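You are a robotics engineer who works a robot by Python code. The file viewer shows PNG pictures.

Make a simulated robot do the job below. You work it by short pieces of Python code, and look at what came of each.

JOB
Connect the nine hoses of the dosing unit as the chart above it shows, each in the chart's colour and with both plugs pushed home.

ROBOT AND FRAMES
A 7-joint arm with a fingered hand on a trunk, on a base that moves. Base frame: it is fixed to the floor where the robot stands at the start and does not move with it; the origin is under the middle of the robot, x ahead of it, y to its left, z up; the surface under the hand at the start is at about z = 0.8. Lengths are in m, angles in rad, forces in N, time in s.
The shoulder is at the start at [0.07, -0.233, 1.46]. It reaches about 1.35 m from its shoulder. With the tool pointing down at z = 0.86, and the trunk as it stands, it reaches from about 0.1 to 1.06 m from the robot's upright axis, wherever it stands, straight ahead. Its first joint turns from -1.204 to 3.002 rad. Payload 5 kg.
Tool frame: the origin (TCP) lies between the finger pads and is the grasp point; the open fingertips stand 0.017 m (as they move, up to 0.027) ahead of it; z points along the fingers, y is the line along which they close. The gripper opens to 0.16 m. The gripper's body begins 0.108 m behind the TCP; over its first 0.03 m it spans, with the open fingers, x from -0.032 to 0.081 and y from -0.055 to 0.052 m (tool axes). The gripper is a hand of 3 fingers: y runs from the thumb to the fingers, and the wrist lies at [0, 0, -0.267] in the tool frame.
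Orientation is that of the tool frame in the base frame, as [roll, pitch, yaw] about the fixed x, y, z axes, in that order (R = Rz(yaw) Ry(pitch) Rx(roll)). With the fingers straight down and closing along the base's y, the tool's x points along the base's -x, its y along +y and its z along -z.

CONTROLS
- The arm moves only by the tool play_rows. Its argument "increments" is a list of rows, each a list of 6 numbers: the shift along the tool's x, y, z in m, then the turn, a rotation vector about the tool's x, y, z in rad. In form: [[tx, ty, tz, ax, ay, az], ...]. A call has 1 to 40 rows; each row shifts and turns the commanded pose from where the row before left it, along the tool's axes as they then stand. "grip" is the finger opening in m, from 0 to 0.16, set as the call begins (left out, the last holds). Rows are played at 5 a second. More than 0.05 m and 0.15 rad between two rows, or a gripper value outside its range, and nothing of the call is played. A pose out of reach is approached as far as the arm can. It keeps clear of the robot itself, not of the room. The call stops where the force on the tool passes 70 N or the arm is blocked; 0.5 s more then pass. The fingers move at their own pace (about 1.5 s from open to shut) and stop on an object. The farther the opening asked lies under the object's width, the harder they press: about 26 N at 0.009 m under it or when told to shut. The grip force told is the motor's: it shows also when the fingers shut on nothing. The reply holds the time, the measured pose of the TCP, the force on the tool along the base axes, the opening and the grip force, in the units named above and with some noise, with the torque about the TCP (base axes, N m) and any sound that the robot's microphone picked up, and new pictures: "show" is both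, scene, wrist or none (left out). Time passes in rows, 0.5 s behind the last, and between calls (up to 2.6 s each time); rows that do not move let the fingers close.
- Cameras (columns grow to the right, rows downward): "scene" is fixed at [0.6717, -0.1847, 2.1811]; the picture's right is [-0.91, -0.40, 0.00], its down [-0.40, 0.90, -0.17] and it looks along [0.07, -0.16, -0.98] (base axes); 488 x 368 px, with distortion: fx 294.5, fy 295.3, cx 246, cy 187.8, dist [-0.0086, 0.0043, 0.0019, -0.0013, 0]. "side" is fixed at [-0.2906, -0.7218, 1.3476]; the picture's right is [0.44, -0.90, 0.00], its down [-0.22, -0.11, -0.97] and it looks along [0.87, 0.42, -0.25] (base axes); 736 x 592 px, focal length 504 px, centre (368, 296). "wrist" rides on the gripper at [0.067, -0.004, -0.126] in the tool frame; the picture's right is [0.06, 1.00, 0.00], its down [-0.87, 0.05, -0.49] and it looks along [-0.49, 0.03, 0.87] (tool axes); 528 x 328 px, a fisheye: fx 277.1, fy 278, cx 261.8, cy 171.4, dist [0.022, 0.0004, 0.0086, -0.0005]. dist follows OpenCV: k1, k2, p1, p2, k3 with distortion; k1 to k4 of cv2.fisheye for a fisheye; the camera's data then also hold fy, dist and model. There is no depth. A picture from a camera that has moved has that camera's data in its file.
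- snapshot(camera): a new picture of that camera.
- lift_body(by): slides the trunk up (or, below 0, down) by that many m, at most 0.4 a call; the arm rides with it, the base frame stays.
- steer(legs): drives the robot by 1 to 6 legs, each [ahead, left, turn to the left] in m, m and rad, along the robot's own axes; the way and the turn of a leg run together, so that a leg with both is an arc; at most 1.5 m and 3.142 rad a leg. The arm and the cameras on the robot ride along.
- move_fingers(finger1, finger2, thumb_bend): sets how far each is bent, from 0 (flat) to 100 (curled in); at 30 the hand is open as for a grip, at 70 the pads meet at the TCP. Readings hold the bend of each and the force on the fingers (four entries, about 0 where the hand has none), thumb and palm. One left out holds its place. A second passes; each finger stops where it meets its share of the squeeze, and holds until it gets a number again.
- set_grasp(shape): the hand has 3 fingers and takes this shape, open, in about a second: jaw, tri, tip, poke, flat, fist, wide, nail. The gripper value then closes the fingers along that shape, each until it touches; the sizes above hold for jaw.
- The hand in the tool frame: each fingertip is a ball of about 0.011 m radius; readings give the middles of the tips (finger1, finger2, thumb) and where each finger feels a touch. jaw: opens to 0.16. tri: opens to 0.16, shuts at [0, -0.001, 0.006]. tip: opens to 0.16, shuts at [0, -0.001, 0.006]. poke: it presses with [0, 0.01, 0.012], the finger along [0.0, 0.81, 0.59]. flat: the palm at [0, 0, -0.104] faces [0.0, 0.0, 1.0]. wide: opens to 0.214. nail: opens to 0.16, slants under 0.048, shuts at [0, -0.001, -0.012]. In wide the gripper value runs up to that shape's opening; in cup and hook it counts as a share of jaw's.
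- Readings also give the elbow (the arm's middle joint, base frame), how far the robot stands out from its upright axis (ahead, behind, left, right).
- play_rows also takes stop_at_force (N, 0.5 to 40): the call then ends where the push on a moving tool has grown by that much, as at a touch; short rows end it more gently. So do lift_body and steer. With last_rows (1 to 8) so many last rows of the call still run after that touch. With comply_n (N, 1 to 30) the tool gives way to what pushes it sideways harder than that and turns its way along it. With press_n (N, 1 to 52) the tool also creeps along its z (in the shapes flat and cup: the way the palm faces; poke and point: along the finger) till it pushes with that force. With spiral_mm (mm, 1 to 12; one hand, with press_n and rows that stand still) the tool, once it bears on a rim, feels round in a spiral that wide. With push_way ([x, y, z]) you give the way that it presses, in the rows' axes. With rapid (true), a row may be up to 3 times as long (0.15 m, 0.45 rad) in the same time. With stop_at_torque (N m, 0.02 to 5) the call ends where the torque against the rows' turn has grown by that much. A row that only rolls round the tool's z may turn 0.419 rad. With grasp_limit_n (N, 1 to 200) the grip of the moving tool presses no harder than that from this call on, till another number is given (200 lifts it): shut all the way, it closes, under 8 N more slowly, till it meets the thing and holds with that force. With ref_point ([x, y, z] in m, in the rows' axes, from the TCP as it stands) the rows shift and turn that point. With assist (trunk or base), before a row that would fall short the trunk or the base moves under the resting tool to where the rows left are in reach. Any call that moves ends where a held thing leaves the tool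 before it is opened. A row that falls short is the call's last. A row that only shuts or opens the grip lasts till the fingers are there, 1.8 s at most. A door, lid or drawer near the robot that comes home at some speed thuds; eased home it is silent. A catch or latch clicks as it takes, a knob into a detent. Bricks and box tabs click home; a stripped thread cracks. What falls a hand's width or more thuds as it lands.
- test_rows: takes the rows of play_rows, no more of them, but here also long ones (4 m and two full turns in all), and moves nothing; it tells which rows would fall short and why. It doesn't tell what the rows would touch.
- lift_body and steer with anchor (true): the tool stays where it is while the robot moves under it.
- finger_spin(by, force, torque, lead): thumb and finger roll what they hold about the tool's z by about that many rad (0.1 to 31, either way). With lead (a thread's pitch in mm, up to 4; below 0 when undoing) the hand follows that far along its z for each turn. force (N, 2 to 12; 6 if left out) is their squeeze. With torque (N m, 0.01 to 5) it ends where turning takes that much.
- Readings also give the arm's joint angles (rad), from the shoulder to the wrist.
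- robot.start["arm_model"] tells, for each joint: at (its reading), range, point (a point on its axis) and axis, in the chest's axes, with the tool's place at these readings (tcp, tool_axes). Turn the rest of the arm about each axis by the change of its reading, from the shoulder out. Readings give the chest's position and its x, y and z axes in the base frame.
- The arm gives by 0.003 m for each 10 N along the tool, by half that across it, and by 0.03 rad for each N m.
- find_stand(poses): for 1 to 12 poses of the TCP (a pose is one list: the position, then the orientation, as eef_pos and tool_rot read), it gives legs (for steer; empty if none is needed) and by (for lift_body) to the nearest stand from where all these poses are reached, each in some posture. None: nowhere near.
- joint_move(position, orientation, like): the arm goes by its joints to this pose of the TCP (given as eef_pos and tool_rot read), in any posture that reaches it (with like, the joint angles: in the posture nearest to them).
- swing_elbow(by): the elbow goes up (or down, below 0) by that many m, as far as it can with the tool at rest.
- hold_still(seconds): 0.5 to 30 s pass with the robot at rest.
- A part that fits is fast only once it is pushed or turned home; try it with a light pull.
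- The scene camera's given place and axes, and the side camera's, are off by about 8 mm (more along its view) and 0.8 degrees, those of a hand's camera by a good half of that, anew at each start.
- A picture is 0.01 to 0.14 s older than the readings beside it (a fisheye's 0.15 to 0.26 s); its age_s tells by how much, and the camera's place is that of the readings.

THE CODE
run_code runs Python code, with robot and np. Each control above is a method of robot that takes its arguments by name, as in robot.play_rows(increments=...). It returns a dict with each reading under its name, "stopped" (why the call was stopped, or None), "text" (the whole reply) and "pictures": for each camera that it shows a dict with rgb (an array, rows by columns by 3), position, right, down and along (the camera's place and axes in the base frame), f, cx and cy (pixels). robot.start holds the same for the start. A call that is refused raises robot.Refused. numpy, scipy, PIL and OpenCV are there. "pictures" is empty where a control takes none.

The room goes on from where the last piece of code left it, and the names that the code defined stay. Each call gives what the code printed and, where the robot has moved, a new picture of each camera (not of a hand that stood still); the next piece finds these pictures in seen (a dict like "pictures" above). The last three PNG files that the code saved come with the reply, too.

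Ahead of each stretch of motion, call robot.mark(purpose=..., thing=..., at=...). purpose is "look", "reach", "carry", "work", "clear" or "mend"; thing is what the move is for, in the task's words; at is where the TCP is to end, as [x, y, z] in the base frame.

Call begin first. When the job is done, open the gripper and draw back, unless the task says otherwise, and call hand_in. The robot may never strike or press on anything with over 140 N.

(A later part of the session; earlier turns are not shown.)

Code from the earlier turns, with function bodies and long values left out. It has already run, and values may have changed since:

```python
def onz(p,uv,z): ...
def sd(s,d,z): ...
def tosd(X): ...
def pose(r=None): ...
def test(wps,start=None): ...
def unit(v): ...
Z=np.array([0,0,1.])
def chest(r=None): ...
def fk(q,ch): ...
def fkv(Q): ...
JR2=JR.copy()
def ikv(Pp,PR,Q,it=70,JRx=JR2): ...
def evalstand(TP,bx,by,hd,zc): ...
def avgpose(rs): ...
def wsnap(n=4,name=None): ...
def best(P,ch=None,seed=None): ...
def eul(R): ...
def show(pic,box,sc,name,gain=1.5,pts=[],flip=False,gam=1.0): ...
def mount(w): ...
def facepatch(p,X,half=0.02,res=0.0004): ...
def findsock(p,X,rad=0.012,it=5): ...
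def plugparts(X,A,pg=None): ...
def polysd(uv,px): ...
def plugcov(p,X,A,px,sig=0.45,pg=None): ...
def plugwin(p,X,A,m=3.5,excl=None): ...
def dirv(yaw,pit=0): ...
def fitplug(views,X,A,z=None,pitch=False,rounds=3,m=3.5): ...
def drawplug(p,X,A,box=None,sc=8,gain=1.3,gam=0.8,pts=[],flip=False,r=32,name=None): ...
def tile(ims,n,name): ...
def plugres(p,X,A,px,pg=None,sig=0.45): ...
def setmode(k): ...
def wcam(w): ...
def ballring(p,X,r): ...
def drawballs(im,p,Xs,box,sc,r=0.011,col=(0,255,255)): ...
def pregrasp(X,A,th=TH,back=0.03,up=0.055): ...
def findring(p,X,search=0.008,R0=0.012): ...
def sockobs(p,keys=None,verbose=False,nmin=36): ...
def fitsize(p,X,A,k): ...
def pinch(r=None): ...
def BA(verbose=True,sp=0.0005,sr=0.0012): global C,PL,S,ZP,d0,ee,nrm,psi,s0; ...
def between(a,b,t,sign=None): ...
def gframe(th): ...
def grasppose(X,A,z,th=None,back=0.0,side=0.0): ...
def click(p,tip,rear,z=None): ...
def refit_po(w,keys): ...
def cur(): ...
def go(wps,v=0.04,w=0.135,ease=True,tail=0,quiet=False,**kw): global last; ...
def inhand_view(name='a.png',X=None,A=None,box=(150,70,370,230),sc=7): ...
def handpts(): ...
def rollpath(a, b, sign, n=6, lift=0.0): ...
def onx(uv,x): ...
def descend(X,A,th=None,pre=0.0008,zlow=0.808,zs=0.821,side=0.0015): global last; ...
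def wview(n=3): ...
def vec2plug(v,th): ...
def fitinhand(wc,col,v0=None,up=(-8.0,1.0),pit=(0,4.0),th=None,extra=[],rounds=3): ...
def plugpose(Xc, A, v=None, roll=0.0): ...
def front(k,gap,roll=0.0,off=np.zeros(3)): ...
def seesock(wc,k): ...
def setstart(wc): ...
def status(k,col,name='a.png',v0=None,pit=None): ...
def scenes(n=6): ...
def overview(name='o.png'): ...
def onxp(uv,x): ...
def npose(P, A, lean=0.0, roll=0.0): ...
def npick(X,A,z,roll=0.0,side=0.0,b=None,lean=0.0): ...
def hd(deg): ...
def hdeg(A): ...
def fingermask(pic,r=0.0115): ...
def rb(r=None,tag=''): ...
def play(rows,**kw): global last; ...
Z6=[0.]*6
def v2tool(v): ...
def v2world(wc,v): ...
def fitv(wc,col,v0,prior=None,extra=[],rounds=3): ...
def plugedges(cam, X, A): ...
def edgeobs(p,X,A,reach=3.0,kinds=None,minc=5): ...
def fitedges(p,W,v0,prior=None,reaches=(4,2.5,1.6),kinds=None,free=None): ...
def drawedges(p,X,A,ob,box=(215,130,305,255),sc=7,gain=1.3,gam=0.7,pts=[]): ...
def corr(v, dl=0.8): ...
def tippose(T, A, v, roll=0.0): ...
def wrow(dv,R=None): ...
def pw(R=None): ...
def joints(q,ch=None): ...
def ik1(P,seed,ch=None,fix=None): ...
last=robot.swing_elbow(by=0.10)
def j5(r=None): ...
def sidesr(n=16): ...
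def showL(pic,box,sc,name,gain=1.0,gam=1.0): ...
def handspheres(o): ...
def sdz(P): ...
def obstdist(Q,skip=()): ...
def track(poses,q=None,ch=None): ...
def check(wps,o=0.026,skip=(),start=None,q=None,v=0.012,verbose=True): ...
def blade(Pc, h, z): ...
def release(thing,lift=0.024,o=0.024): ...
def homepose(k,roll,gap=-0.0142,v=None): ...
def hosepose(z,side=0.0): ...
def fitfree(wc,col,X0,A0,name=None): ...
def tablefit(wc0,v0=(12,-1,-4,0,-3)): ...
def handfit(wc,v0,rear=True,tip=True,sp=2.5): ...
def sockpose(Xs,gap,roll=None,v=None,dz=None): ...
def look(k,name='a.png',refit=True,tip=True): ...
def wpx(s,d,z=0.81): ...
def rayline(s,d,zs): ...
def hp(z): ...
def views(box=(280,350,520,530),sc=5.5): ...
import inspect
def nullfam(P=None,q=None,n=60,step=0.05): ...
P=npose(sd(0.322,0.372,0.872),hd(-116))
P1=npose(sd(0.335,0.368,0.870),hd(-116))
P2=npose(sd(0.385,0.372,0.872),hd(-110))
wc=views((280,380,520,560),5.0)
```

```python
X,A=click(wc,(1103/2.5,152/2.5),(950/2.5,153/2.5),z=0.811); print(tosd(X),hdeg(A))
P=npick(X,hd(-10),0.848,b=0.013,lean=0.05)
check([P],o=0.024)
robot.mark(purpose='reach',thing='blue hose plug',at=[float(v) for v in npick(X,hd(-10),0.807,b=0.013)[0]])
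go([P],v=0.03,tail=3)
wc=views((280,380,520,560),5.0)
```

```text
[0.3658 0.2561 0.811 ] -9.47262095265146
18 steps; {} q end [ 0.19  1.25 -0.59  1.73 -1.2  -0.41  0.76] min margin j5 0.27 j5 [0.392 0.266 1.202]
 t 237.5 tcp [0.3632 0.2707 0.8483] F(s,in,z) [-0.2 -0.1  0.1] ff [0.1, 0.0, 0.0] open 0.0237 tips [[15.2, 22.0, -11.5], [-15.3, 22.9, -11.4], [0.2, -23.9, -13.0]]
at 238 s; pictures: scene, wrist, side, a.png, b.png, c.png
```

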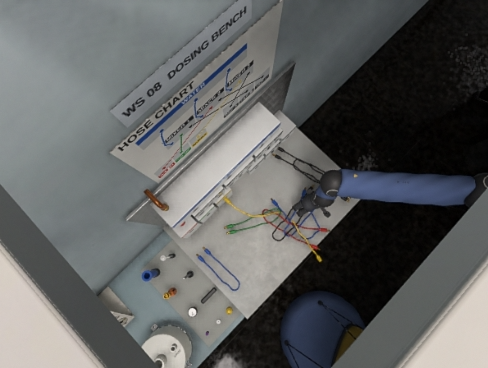

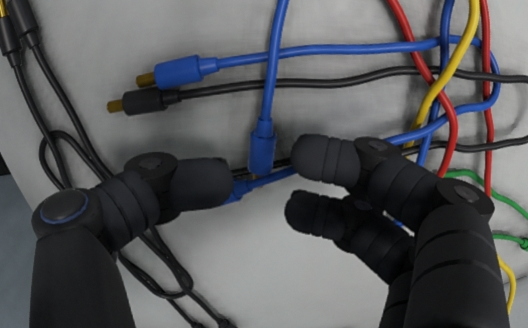

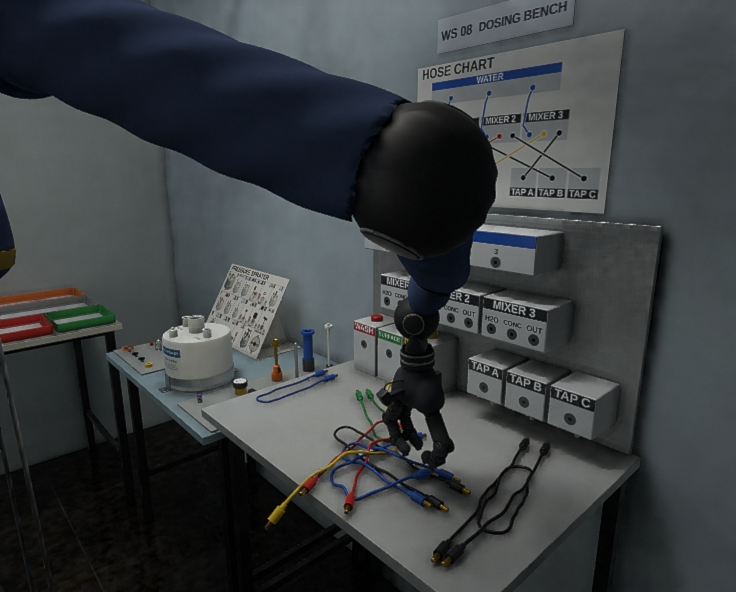

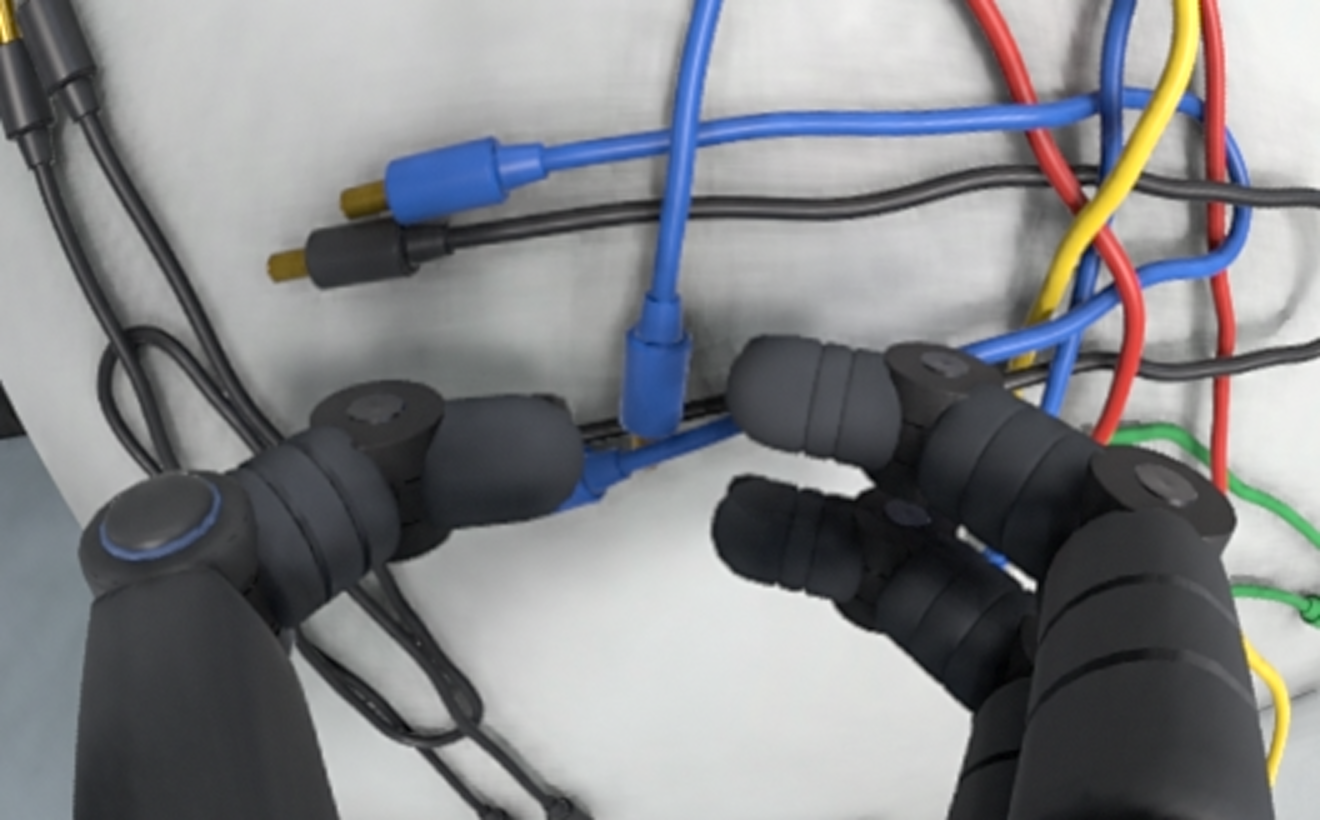

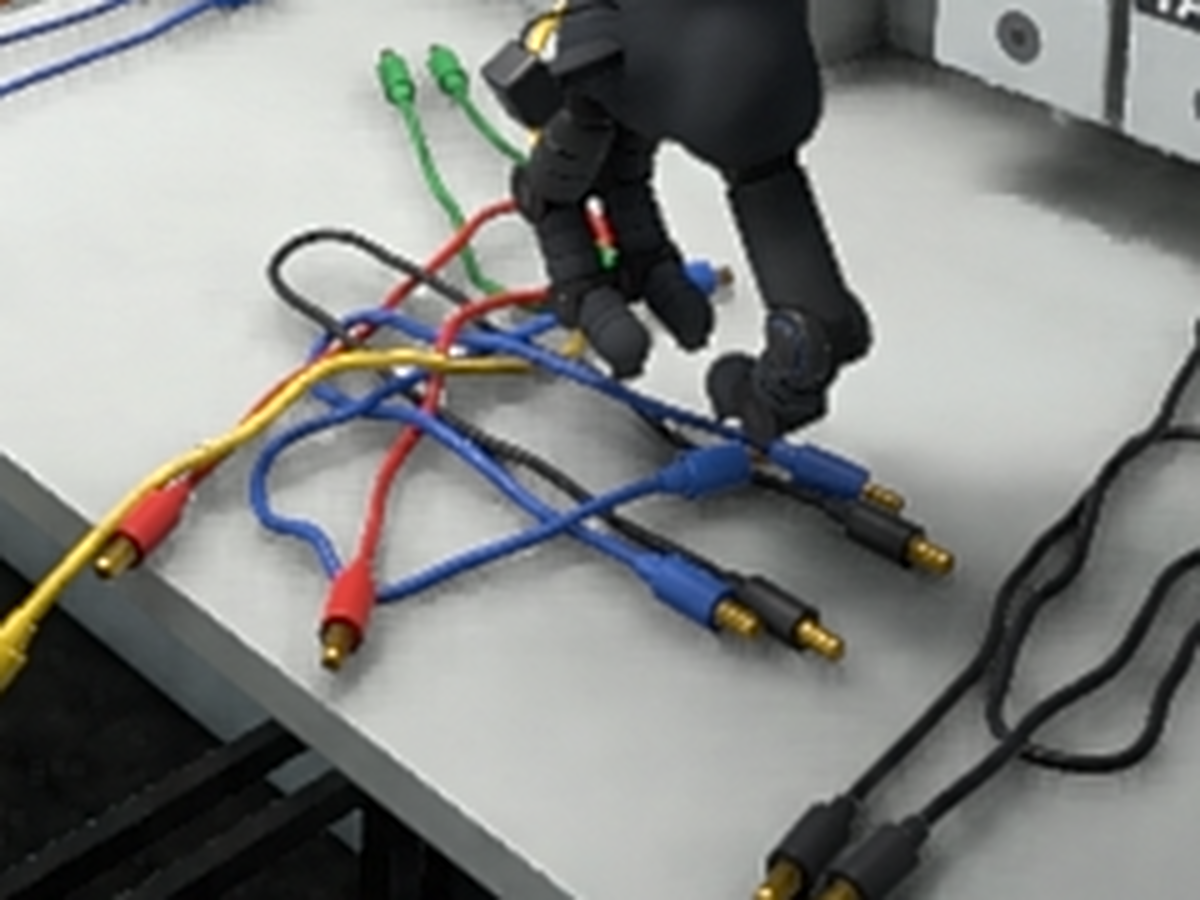

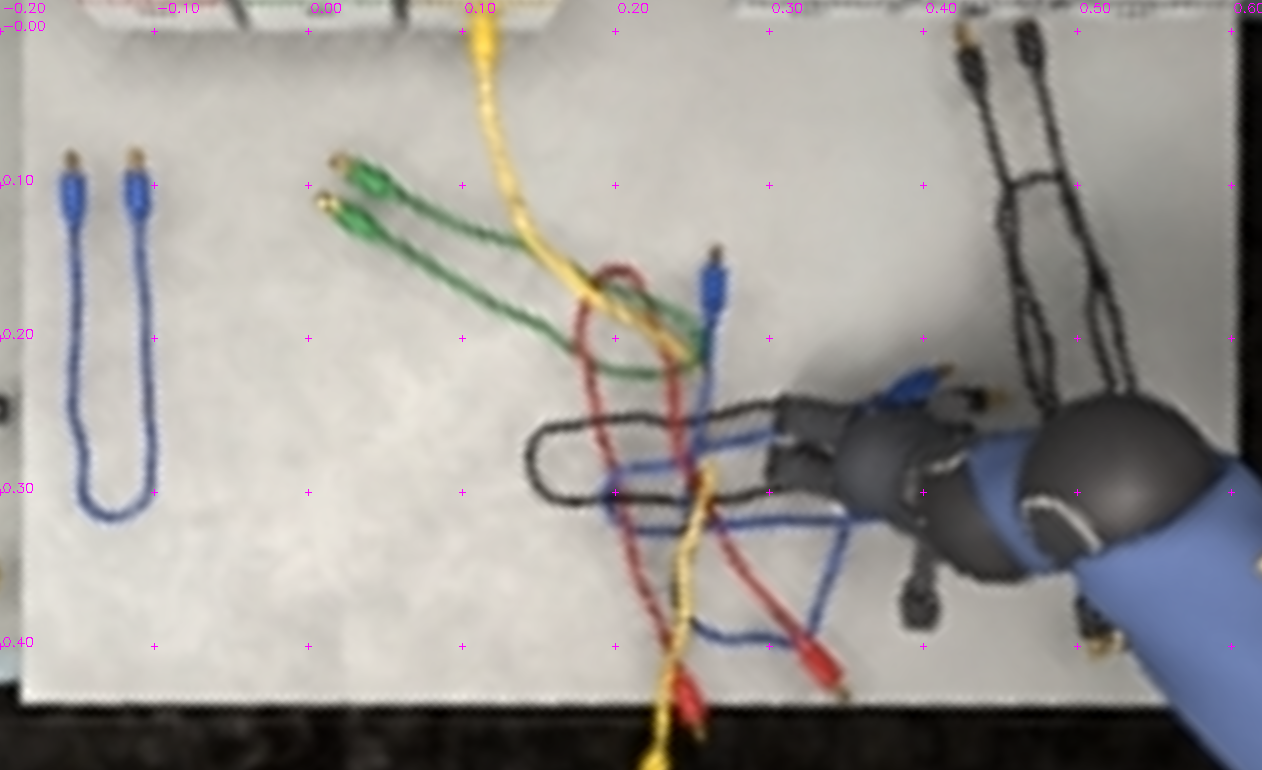

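```python
sv=sidesr(6)
def ray(p,uv):
    a=onz(p,uv,0.80); return p['position'],unit(a-p['position'])
def tri(obs):
    Am=np.zeros((3,3)); b=np.zeros(3)
    R_=[ray(p,uv) for p,uv in obs]
    for o,d in R_: M=np.eye(3)-np.outer(d,d); Am+=M; b+=M@o
    X=np.linalg.solve(Am,b); return X,[round(float(np.linalg.norm(np.cross(X-o,d)))*1000,1) for o,d in R_]
def spx(u,v,box=(280,380),sc=5.0): return (box[0]+u/sc-0.4,box[1]+v/sc-0.4)
def wpx(u,v): return (u/2.5-0.3,v/2.5-0.3)
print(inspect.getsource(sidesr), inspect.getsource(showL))
for nm,w_,s_ in [('B1b body',(655,385),(717,467)),('B1b relief end',(663,298),(660,480)),('B2b body',(445,180),(690,588)),('Ka2 body',(358,255),(772,610))]:
    X,e=tri([(wc,wpx(*w_)),(sv,spx(*s_))]); print(nm,tosd(X).round(4),e)
```

```text
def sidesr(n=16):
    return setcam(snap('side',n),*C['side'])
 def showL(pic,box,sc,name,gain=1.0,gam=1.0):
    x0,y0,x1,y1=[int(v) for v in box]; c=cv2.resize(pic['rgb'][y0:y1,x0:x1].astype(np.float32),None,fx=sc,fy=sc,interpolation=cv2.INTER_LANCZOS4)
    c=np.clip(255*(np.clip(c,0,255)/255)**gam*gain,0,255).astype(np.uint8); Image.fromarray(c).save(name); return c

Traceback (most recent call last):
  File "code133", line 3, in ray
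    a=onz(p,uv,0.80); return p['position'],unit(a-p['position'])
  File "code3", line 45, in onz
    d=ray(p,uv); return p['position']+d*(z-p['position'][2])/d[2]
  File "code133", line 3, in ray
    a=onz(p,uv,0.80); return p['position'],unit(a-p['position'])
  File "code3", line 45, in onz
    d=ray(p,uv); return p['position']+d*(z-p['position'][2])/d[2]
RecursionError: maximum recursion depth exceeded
at 238 s; pictures: none, as the robot has not moved
```

```python
import linecache
src=''.join(linecache.getlines('code3')); i=src.find('def ray')
j=src.find('def onz'); exec(src[i:j]); 
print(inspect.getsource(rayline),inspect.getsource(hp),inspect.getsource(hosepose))
for nm,w_,s_ in [('B1b body',(655,385),(717,467)),('B1b relief end',(663,298),(660,480)),('B2b body',(445,180),(690,588)),('Ka2 body',(358,255),(772,610))]:
    X,e=tri([(wc,wpx(*w_)),(sv,spx(*s_))]); print(nm,tosd(X).round(4),e)
```

```text
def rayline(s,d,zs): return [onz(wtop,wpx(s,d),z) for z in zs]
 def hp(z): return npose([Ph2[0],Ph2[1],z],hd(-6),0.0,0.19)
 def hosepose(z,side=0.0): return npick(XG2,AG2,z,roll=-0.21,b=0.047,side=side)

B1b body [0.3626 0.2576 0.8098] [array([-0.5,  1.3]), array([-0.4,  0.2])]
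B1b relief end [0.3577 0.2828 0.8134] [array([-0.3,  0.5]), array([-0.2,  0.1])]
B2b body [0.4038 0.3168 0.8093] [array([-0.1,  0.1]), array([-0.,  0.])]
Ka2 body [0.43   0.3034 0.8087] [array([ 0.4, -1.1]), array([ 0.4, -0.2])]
at 238 s; pictures: none, as the robot has not moved
```

```python
X=sd(0.3626,0.2576,0.81); A=hd(-11)
P=npick(X,A,0.8075,b=0.015,lean=0.10); setstart(wc)
go([P],v=0.015,tail=1,stop_at_force=6)
play([Z6]*1,grip=0.0,grasp_limit_n=8); play([Z6]*2)
wc=wview(); show(wc,(100,0,428,250),4,'a.png',1.2,gam=0.8)
```

```text
t 239.8 tcp [0.3595 0.2729 0.8076] F(s,in,z) [-0.3  0.3  1. ] ff [0.0, 0.0, 0.1] open 0.0234 tips [[15.2, 22.0, -11.5], [-15.3, 23.0, -11.7], [0.2, -23.9, -13.0]]
 t 241.6 tcp [0.3605 0.2731 0.8082] F(s,in,z) [-1.2  0.   2.2] ff [3.4, 4.8, 7.0] open 0.0015 tips [[15.1, 5.4, -11.8], [-14.9, 6.8, -12.4], [0.5, -22.5, -11.9]]
  > touch: [[0.009, -0.0014, -0.0007], [-0.0099, -0.0005, -0.0029], [-0.0019, -0.015, -0.0012]]
 t 242.3 tcp [0.3601 0.2731 0.8083] F(s,in,z) [-1.9  0.1  4.9] ff [7.7, 3.4, 8.5] open 0.0 tips [[15.3, 6.0, -9.1], [-15.0, 5.1, -14.2], [-0.2, -20.9, -12.4]]
  > touch: [[0.009, -0.0013, -0.0005], [-0.009, -0.0037, -0.0063], [0.0061, -0.0128, -0.0003]]
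at 243 s; pictures: scene, wrist, side, a.png
```

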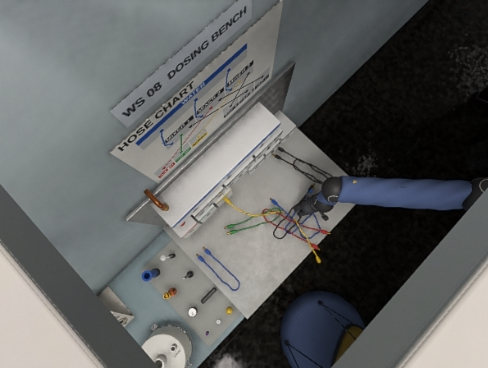

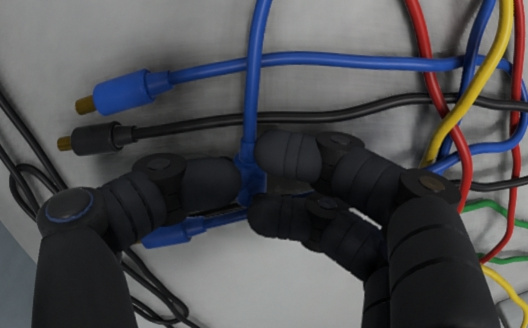

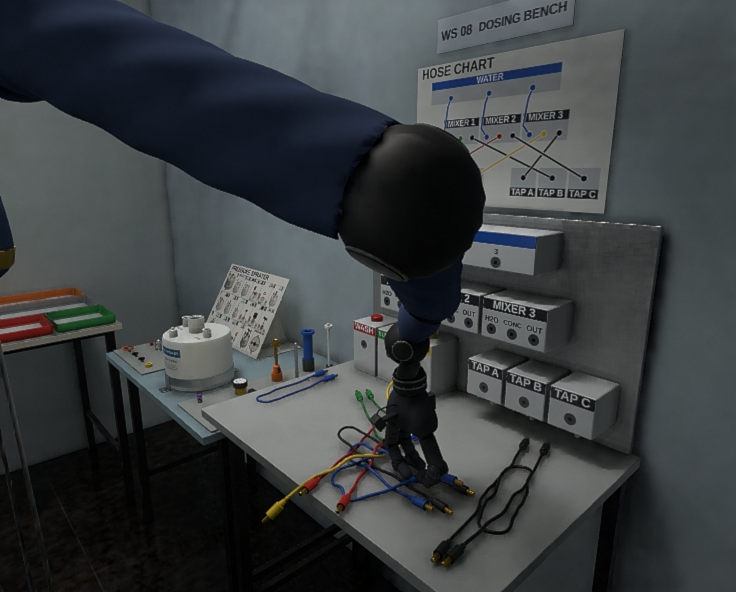

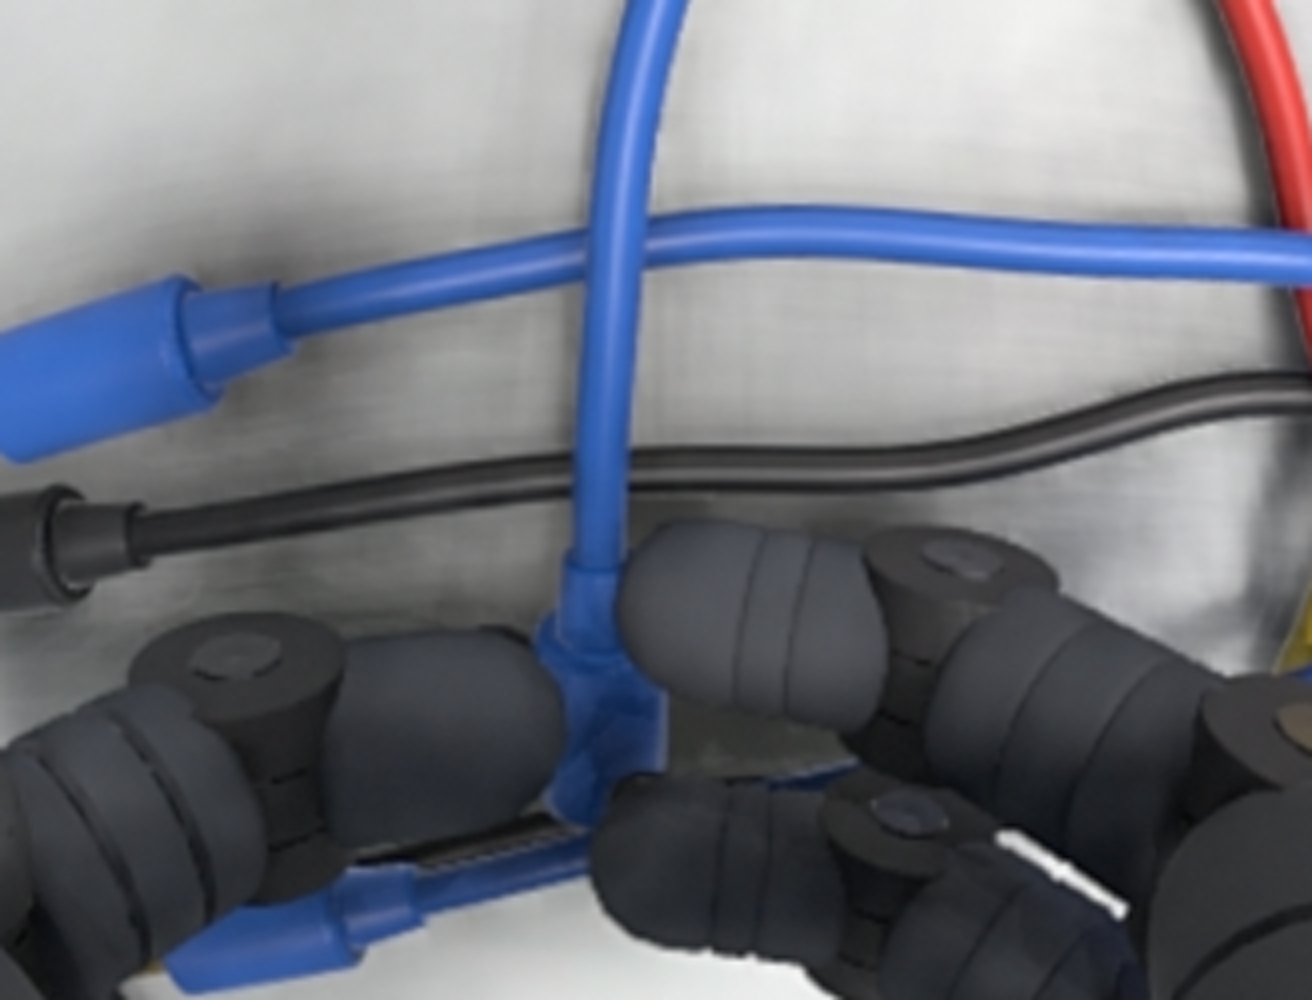

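```python
p,R=pose(); robot.mark(purpose='carry',thing='blue hose end (swing it off the others)',at=[float(v) for v in sd(0.442,0.374,0.815)])
play([wrow(-A*0.004+Z*0.003),wrow(-A*0.005+Z*0.006),wrow(-A*0.002+Z*0.008),Z6,Z6,Z6])
wc=wview(); show(wc,(100,0,428,250),4,'a.png',1.2,gam=0.8); sv=sidesr(4); showL(sv,(340,420,500,530),7,'b.png',1.5,0.85)
```

```text
t 243.9 tcp [0.3573 0.2826 0.8256] F(s,in,z) [ 0.  -0.2 -0.2] ff [8.0, 1.4, 7.5] open 0.0 tips [[14.8, 6.4, -9.1], [-14.2, 4.5, -14.2], [0.3, -20.9, -13.3]]
  > touch: [[0.0105, 0.0004, -0.0003], [-0.0099, -0.0032, -0.0045], [0.006, -0.0123, -0.001]]
at 244 s; pictures: scene, wrist, side, a.png, b.png
```

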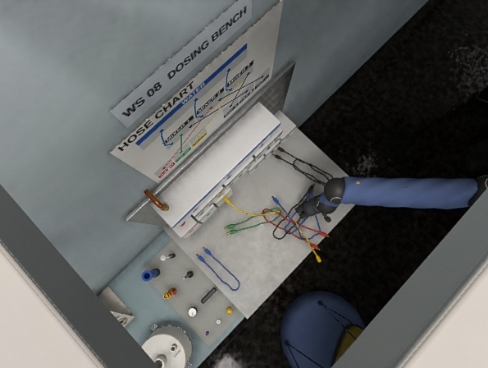

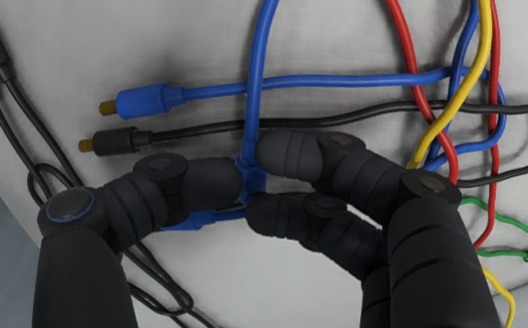

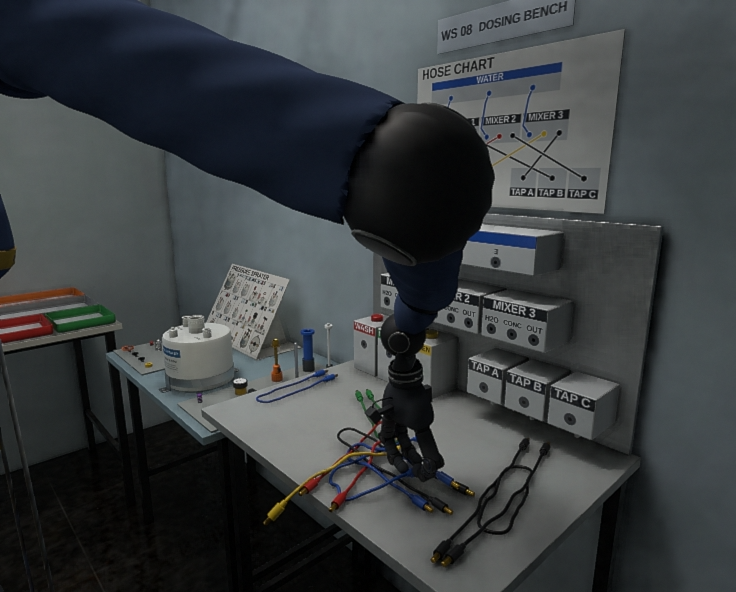

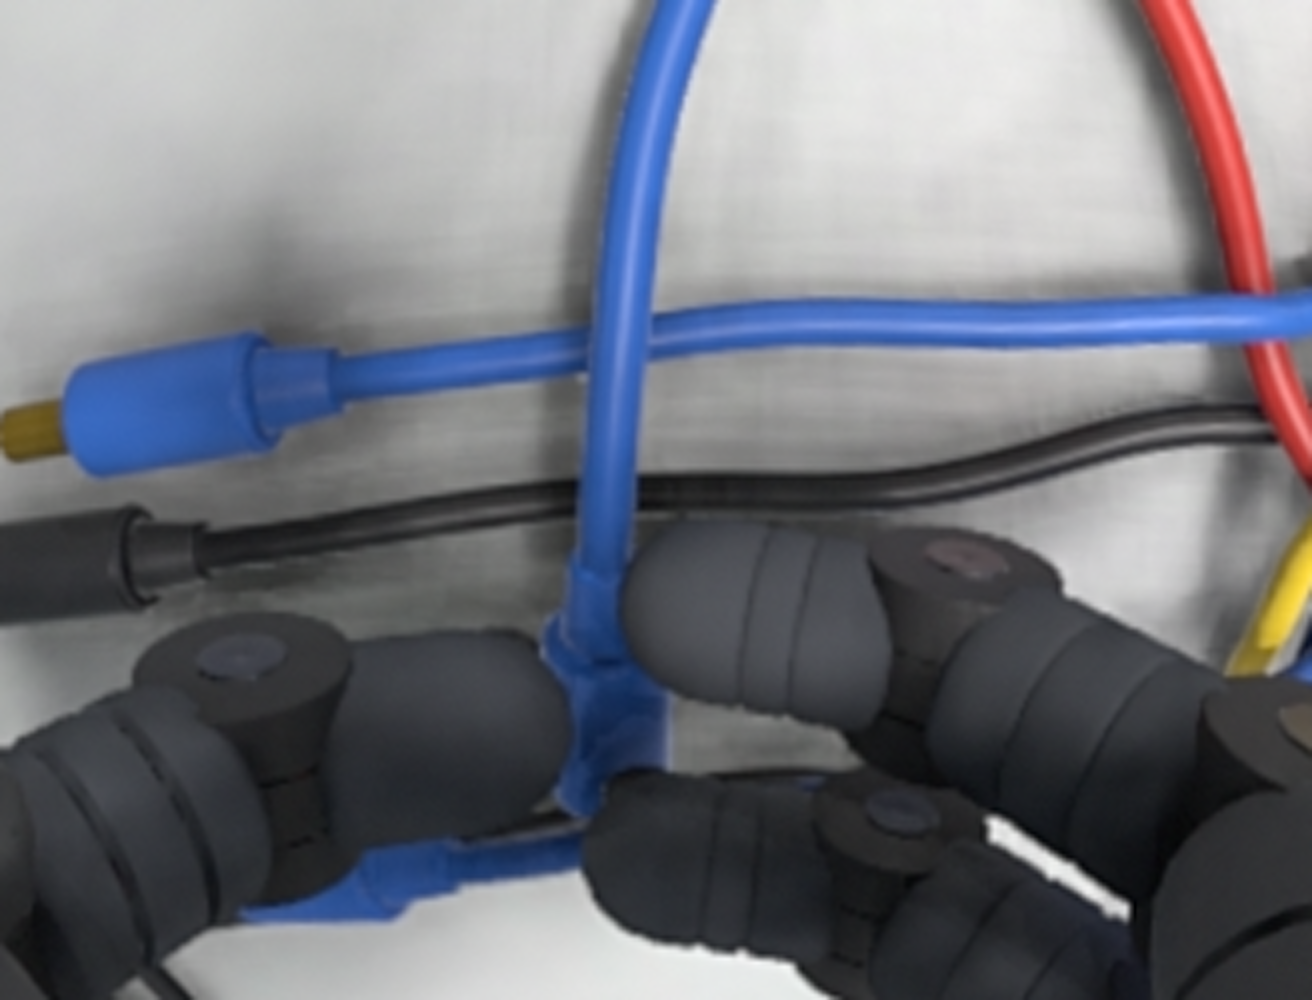

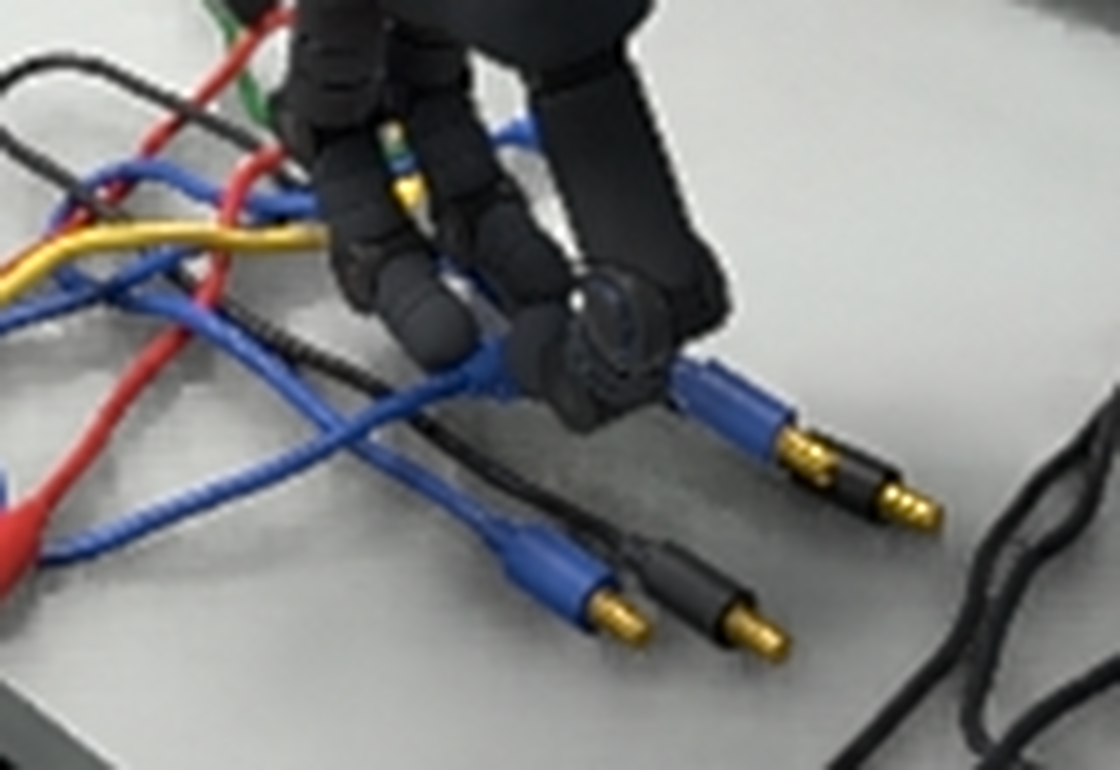

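```python
P=npose(sd(0.364,0.296,0.842),hd(-16),lean=-0.45)
check([P],o=0.0)
go([P],v=0.012,w=0.12,tail=3)
wc=views((320,400,520,540),6.0)
```

```text
6 steps; {} q end [ 0.44  1.06 -0.66  1.31 -1.66 -0.12  0.7 ] min margin j5 -0.20 j5 [0.417 0.141 1.163]
 t 246.7 tcp [0.3644 0.2964 0.8418] F(s,in,z) [-0.1  0.2 -0.7] ff [8.4, 1.6, 8.1] open 0.0 tips [[15.3, 7.0, -8.1], [-15.5, 2.8, -14.6], [0.2, -19.5, -11.1]]
  > touch: [[0.0091, 0.0004, -0.0004], [-0.0088, -0.0014, -0.0049], [0.0059, -0.0122, -0.0014]]
at 250 s; pictures: scene, wrist, side, a.png, b.png, c.png
```

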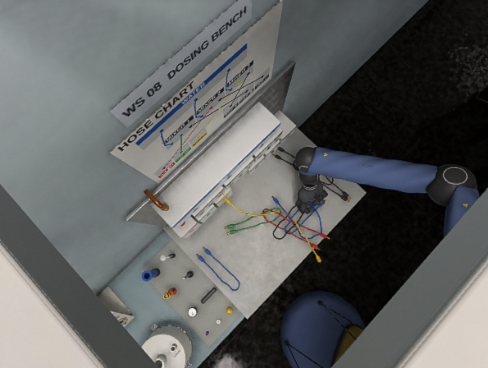

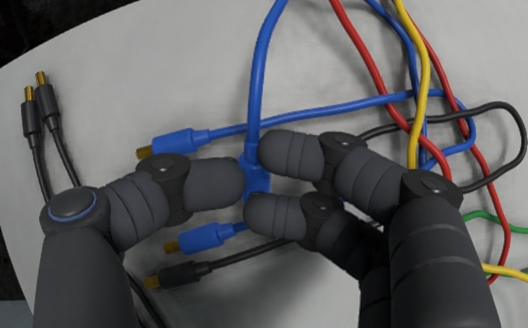

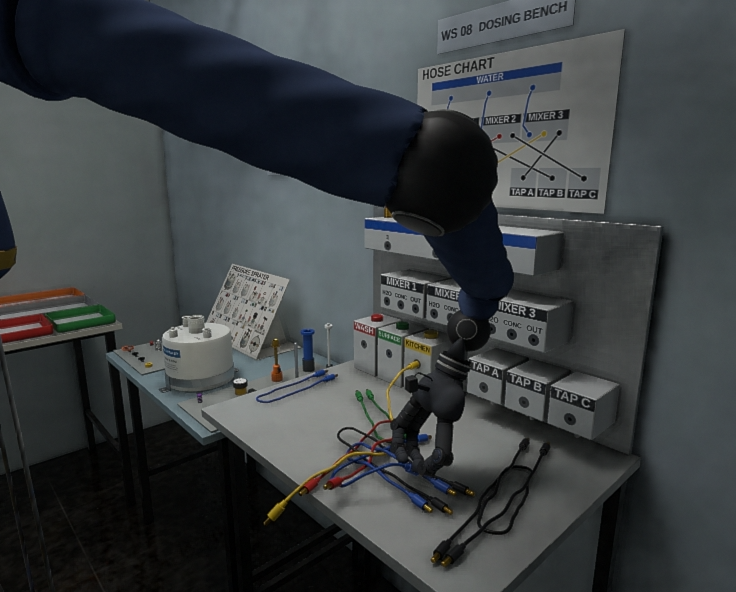

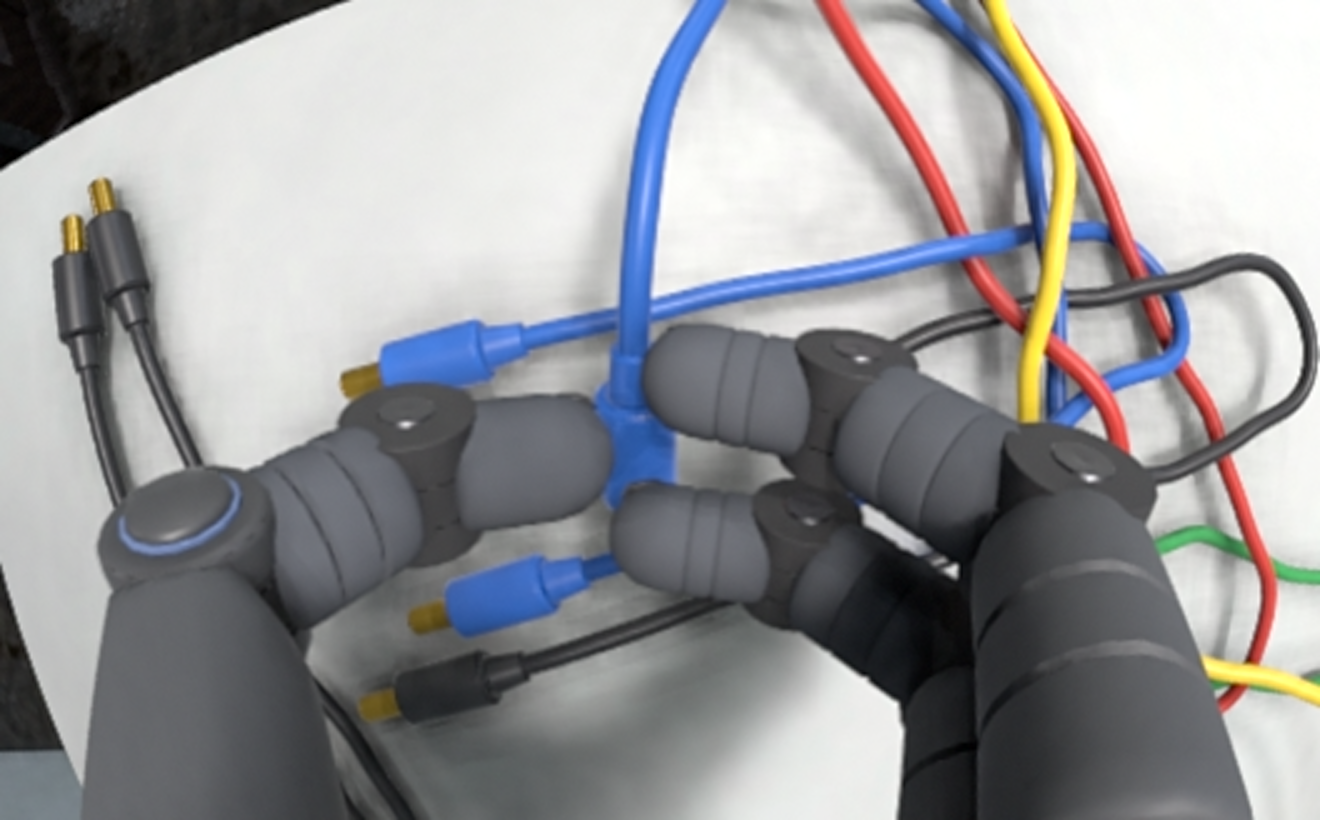

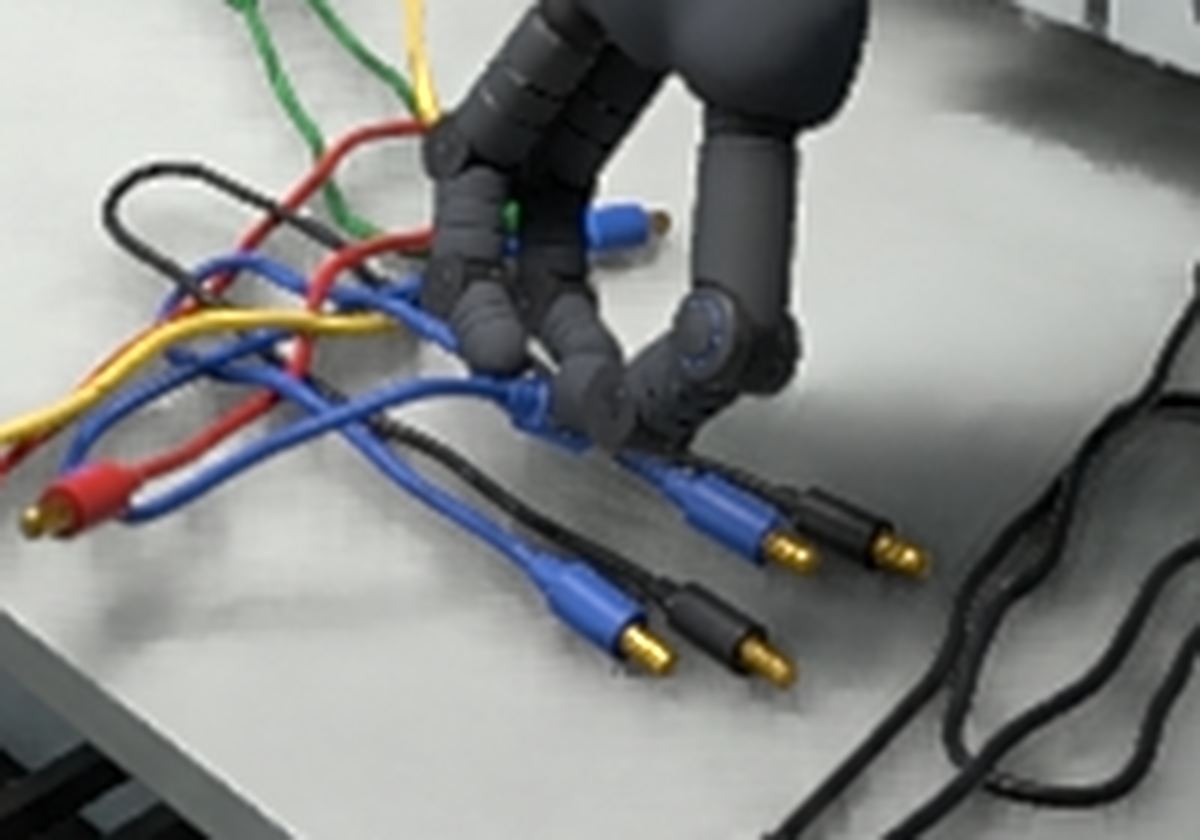

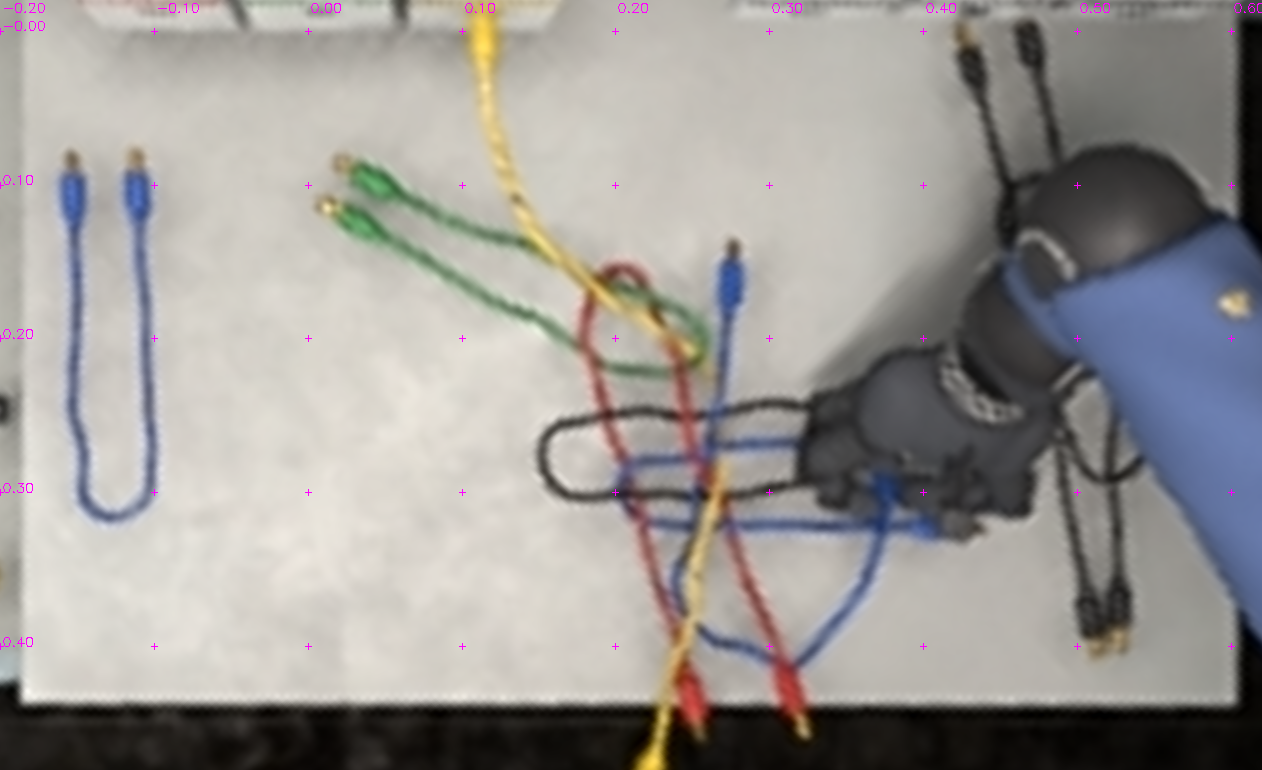

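```python
W=[npose(sd(0.410,0.322,0.850),hd(-46),lean=-0.25),npose(sd(0.441,0.368,0.840),hd(-74),lean=-0.05),npose(sd(0.447,0.380,0.812),hd(-80),lean=0.0)]
check(W,o=0.0)
go(W,v=0.016,w=0.12,tail=3)
wc=views((320,400,520,560),6.0)
```

```text
14 steps; {'table': (12, 'thumb', 13)} q end [ 0.32  1.49 -1.12  1.83 -0.81 -0.26  1.98] min margin j5 0.05 j5 [0.467 0.367 1.17 ]
 t 253.6 tcp [0.4477 0.381  0.8126] F(s,in,z) [-0.1 -0.1 -0.1] ff [0.1, 0.0, 0.0] open 0.0 tips [[14.9, 2.9, -14.1], [-15.2, 3.5, -14.2], [0.4, -11.9, -14.6]]
at 254 s; pictures: scene, wrist, side, a.png, b.png, c.png
```

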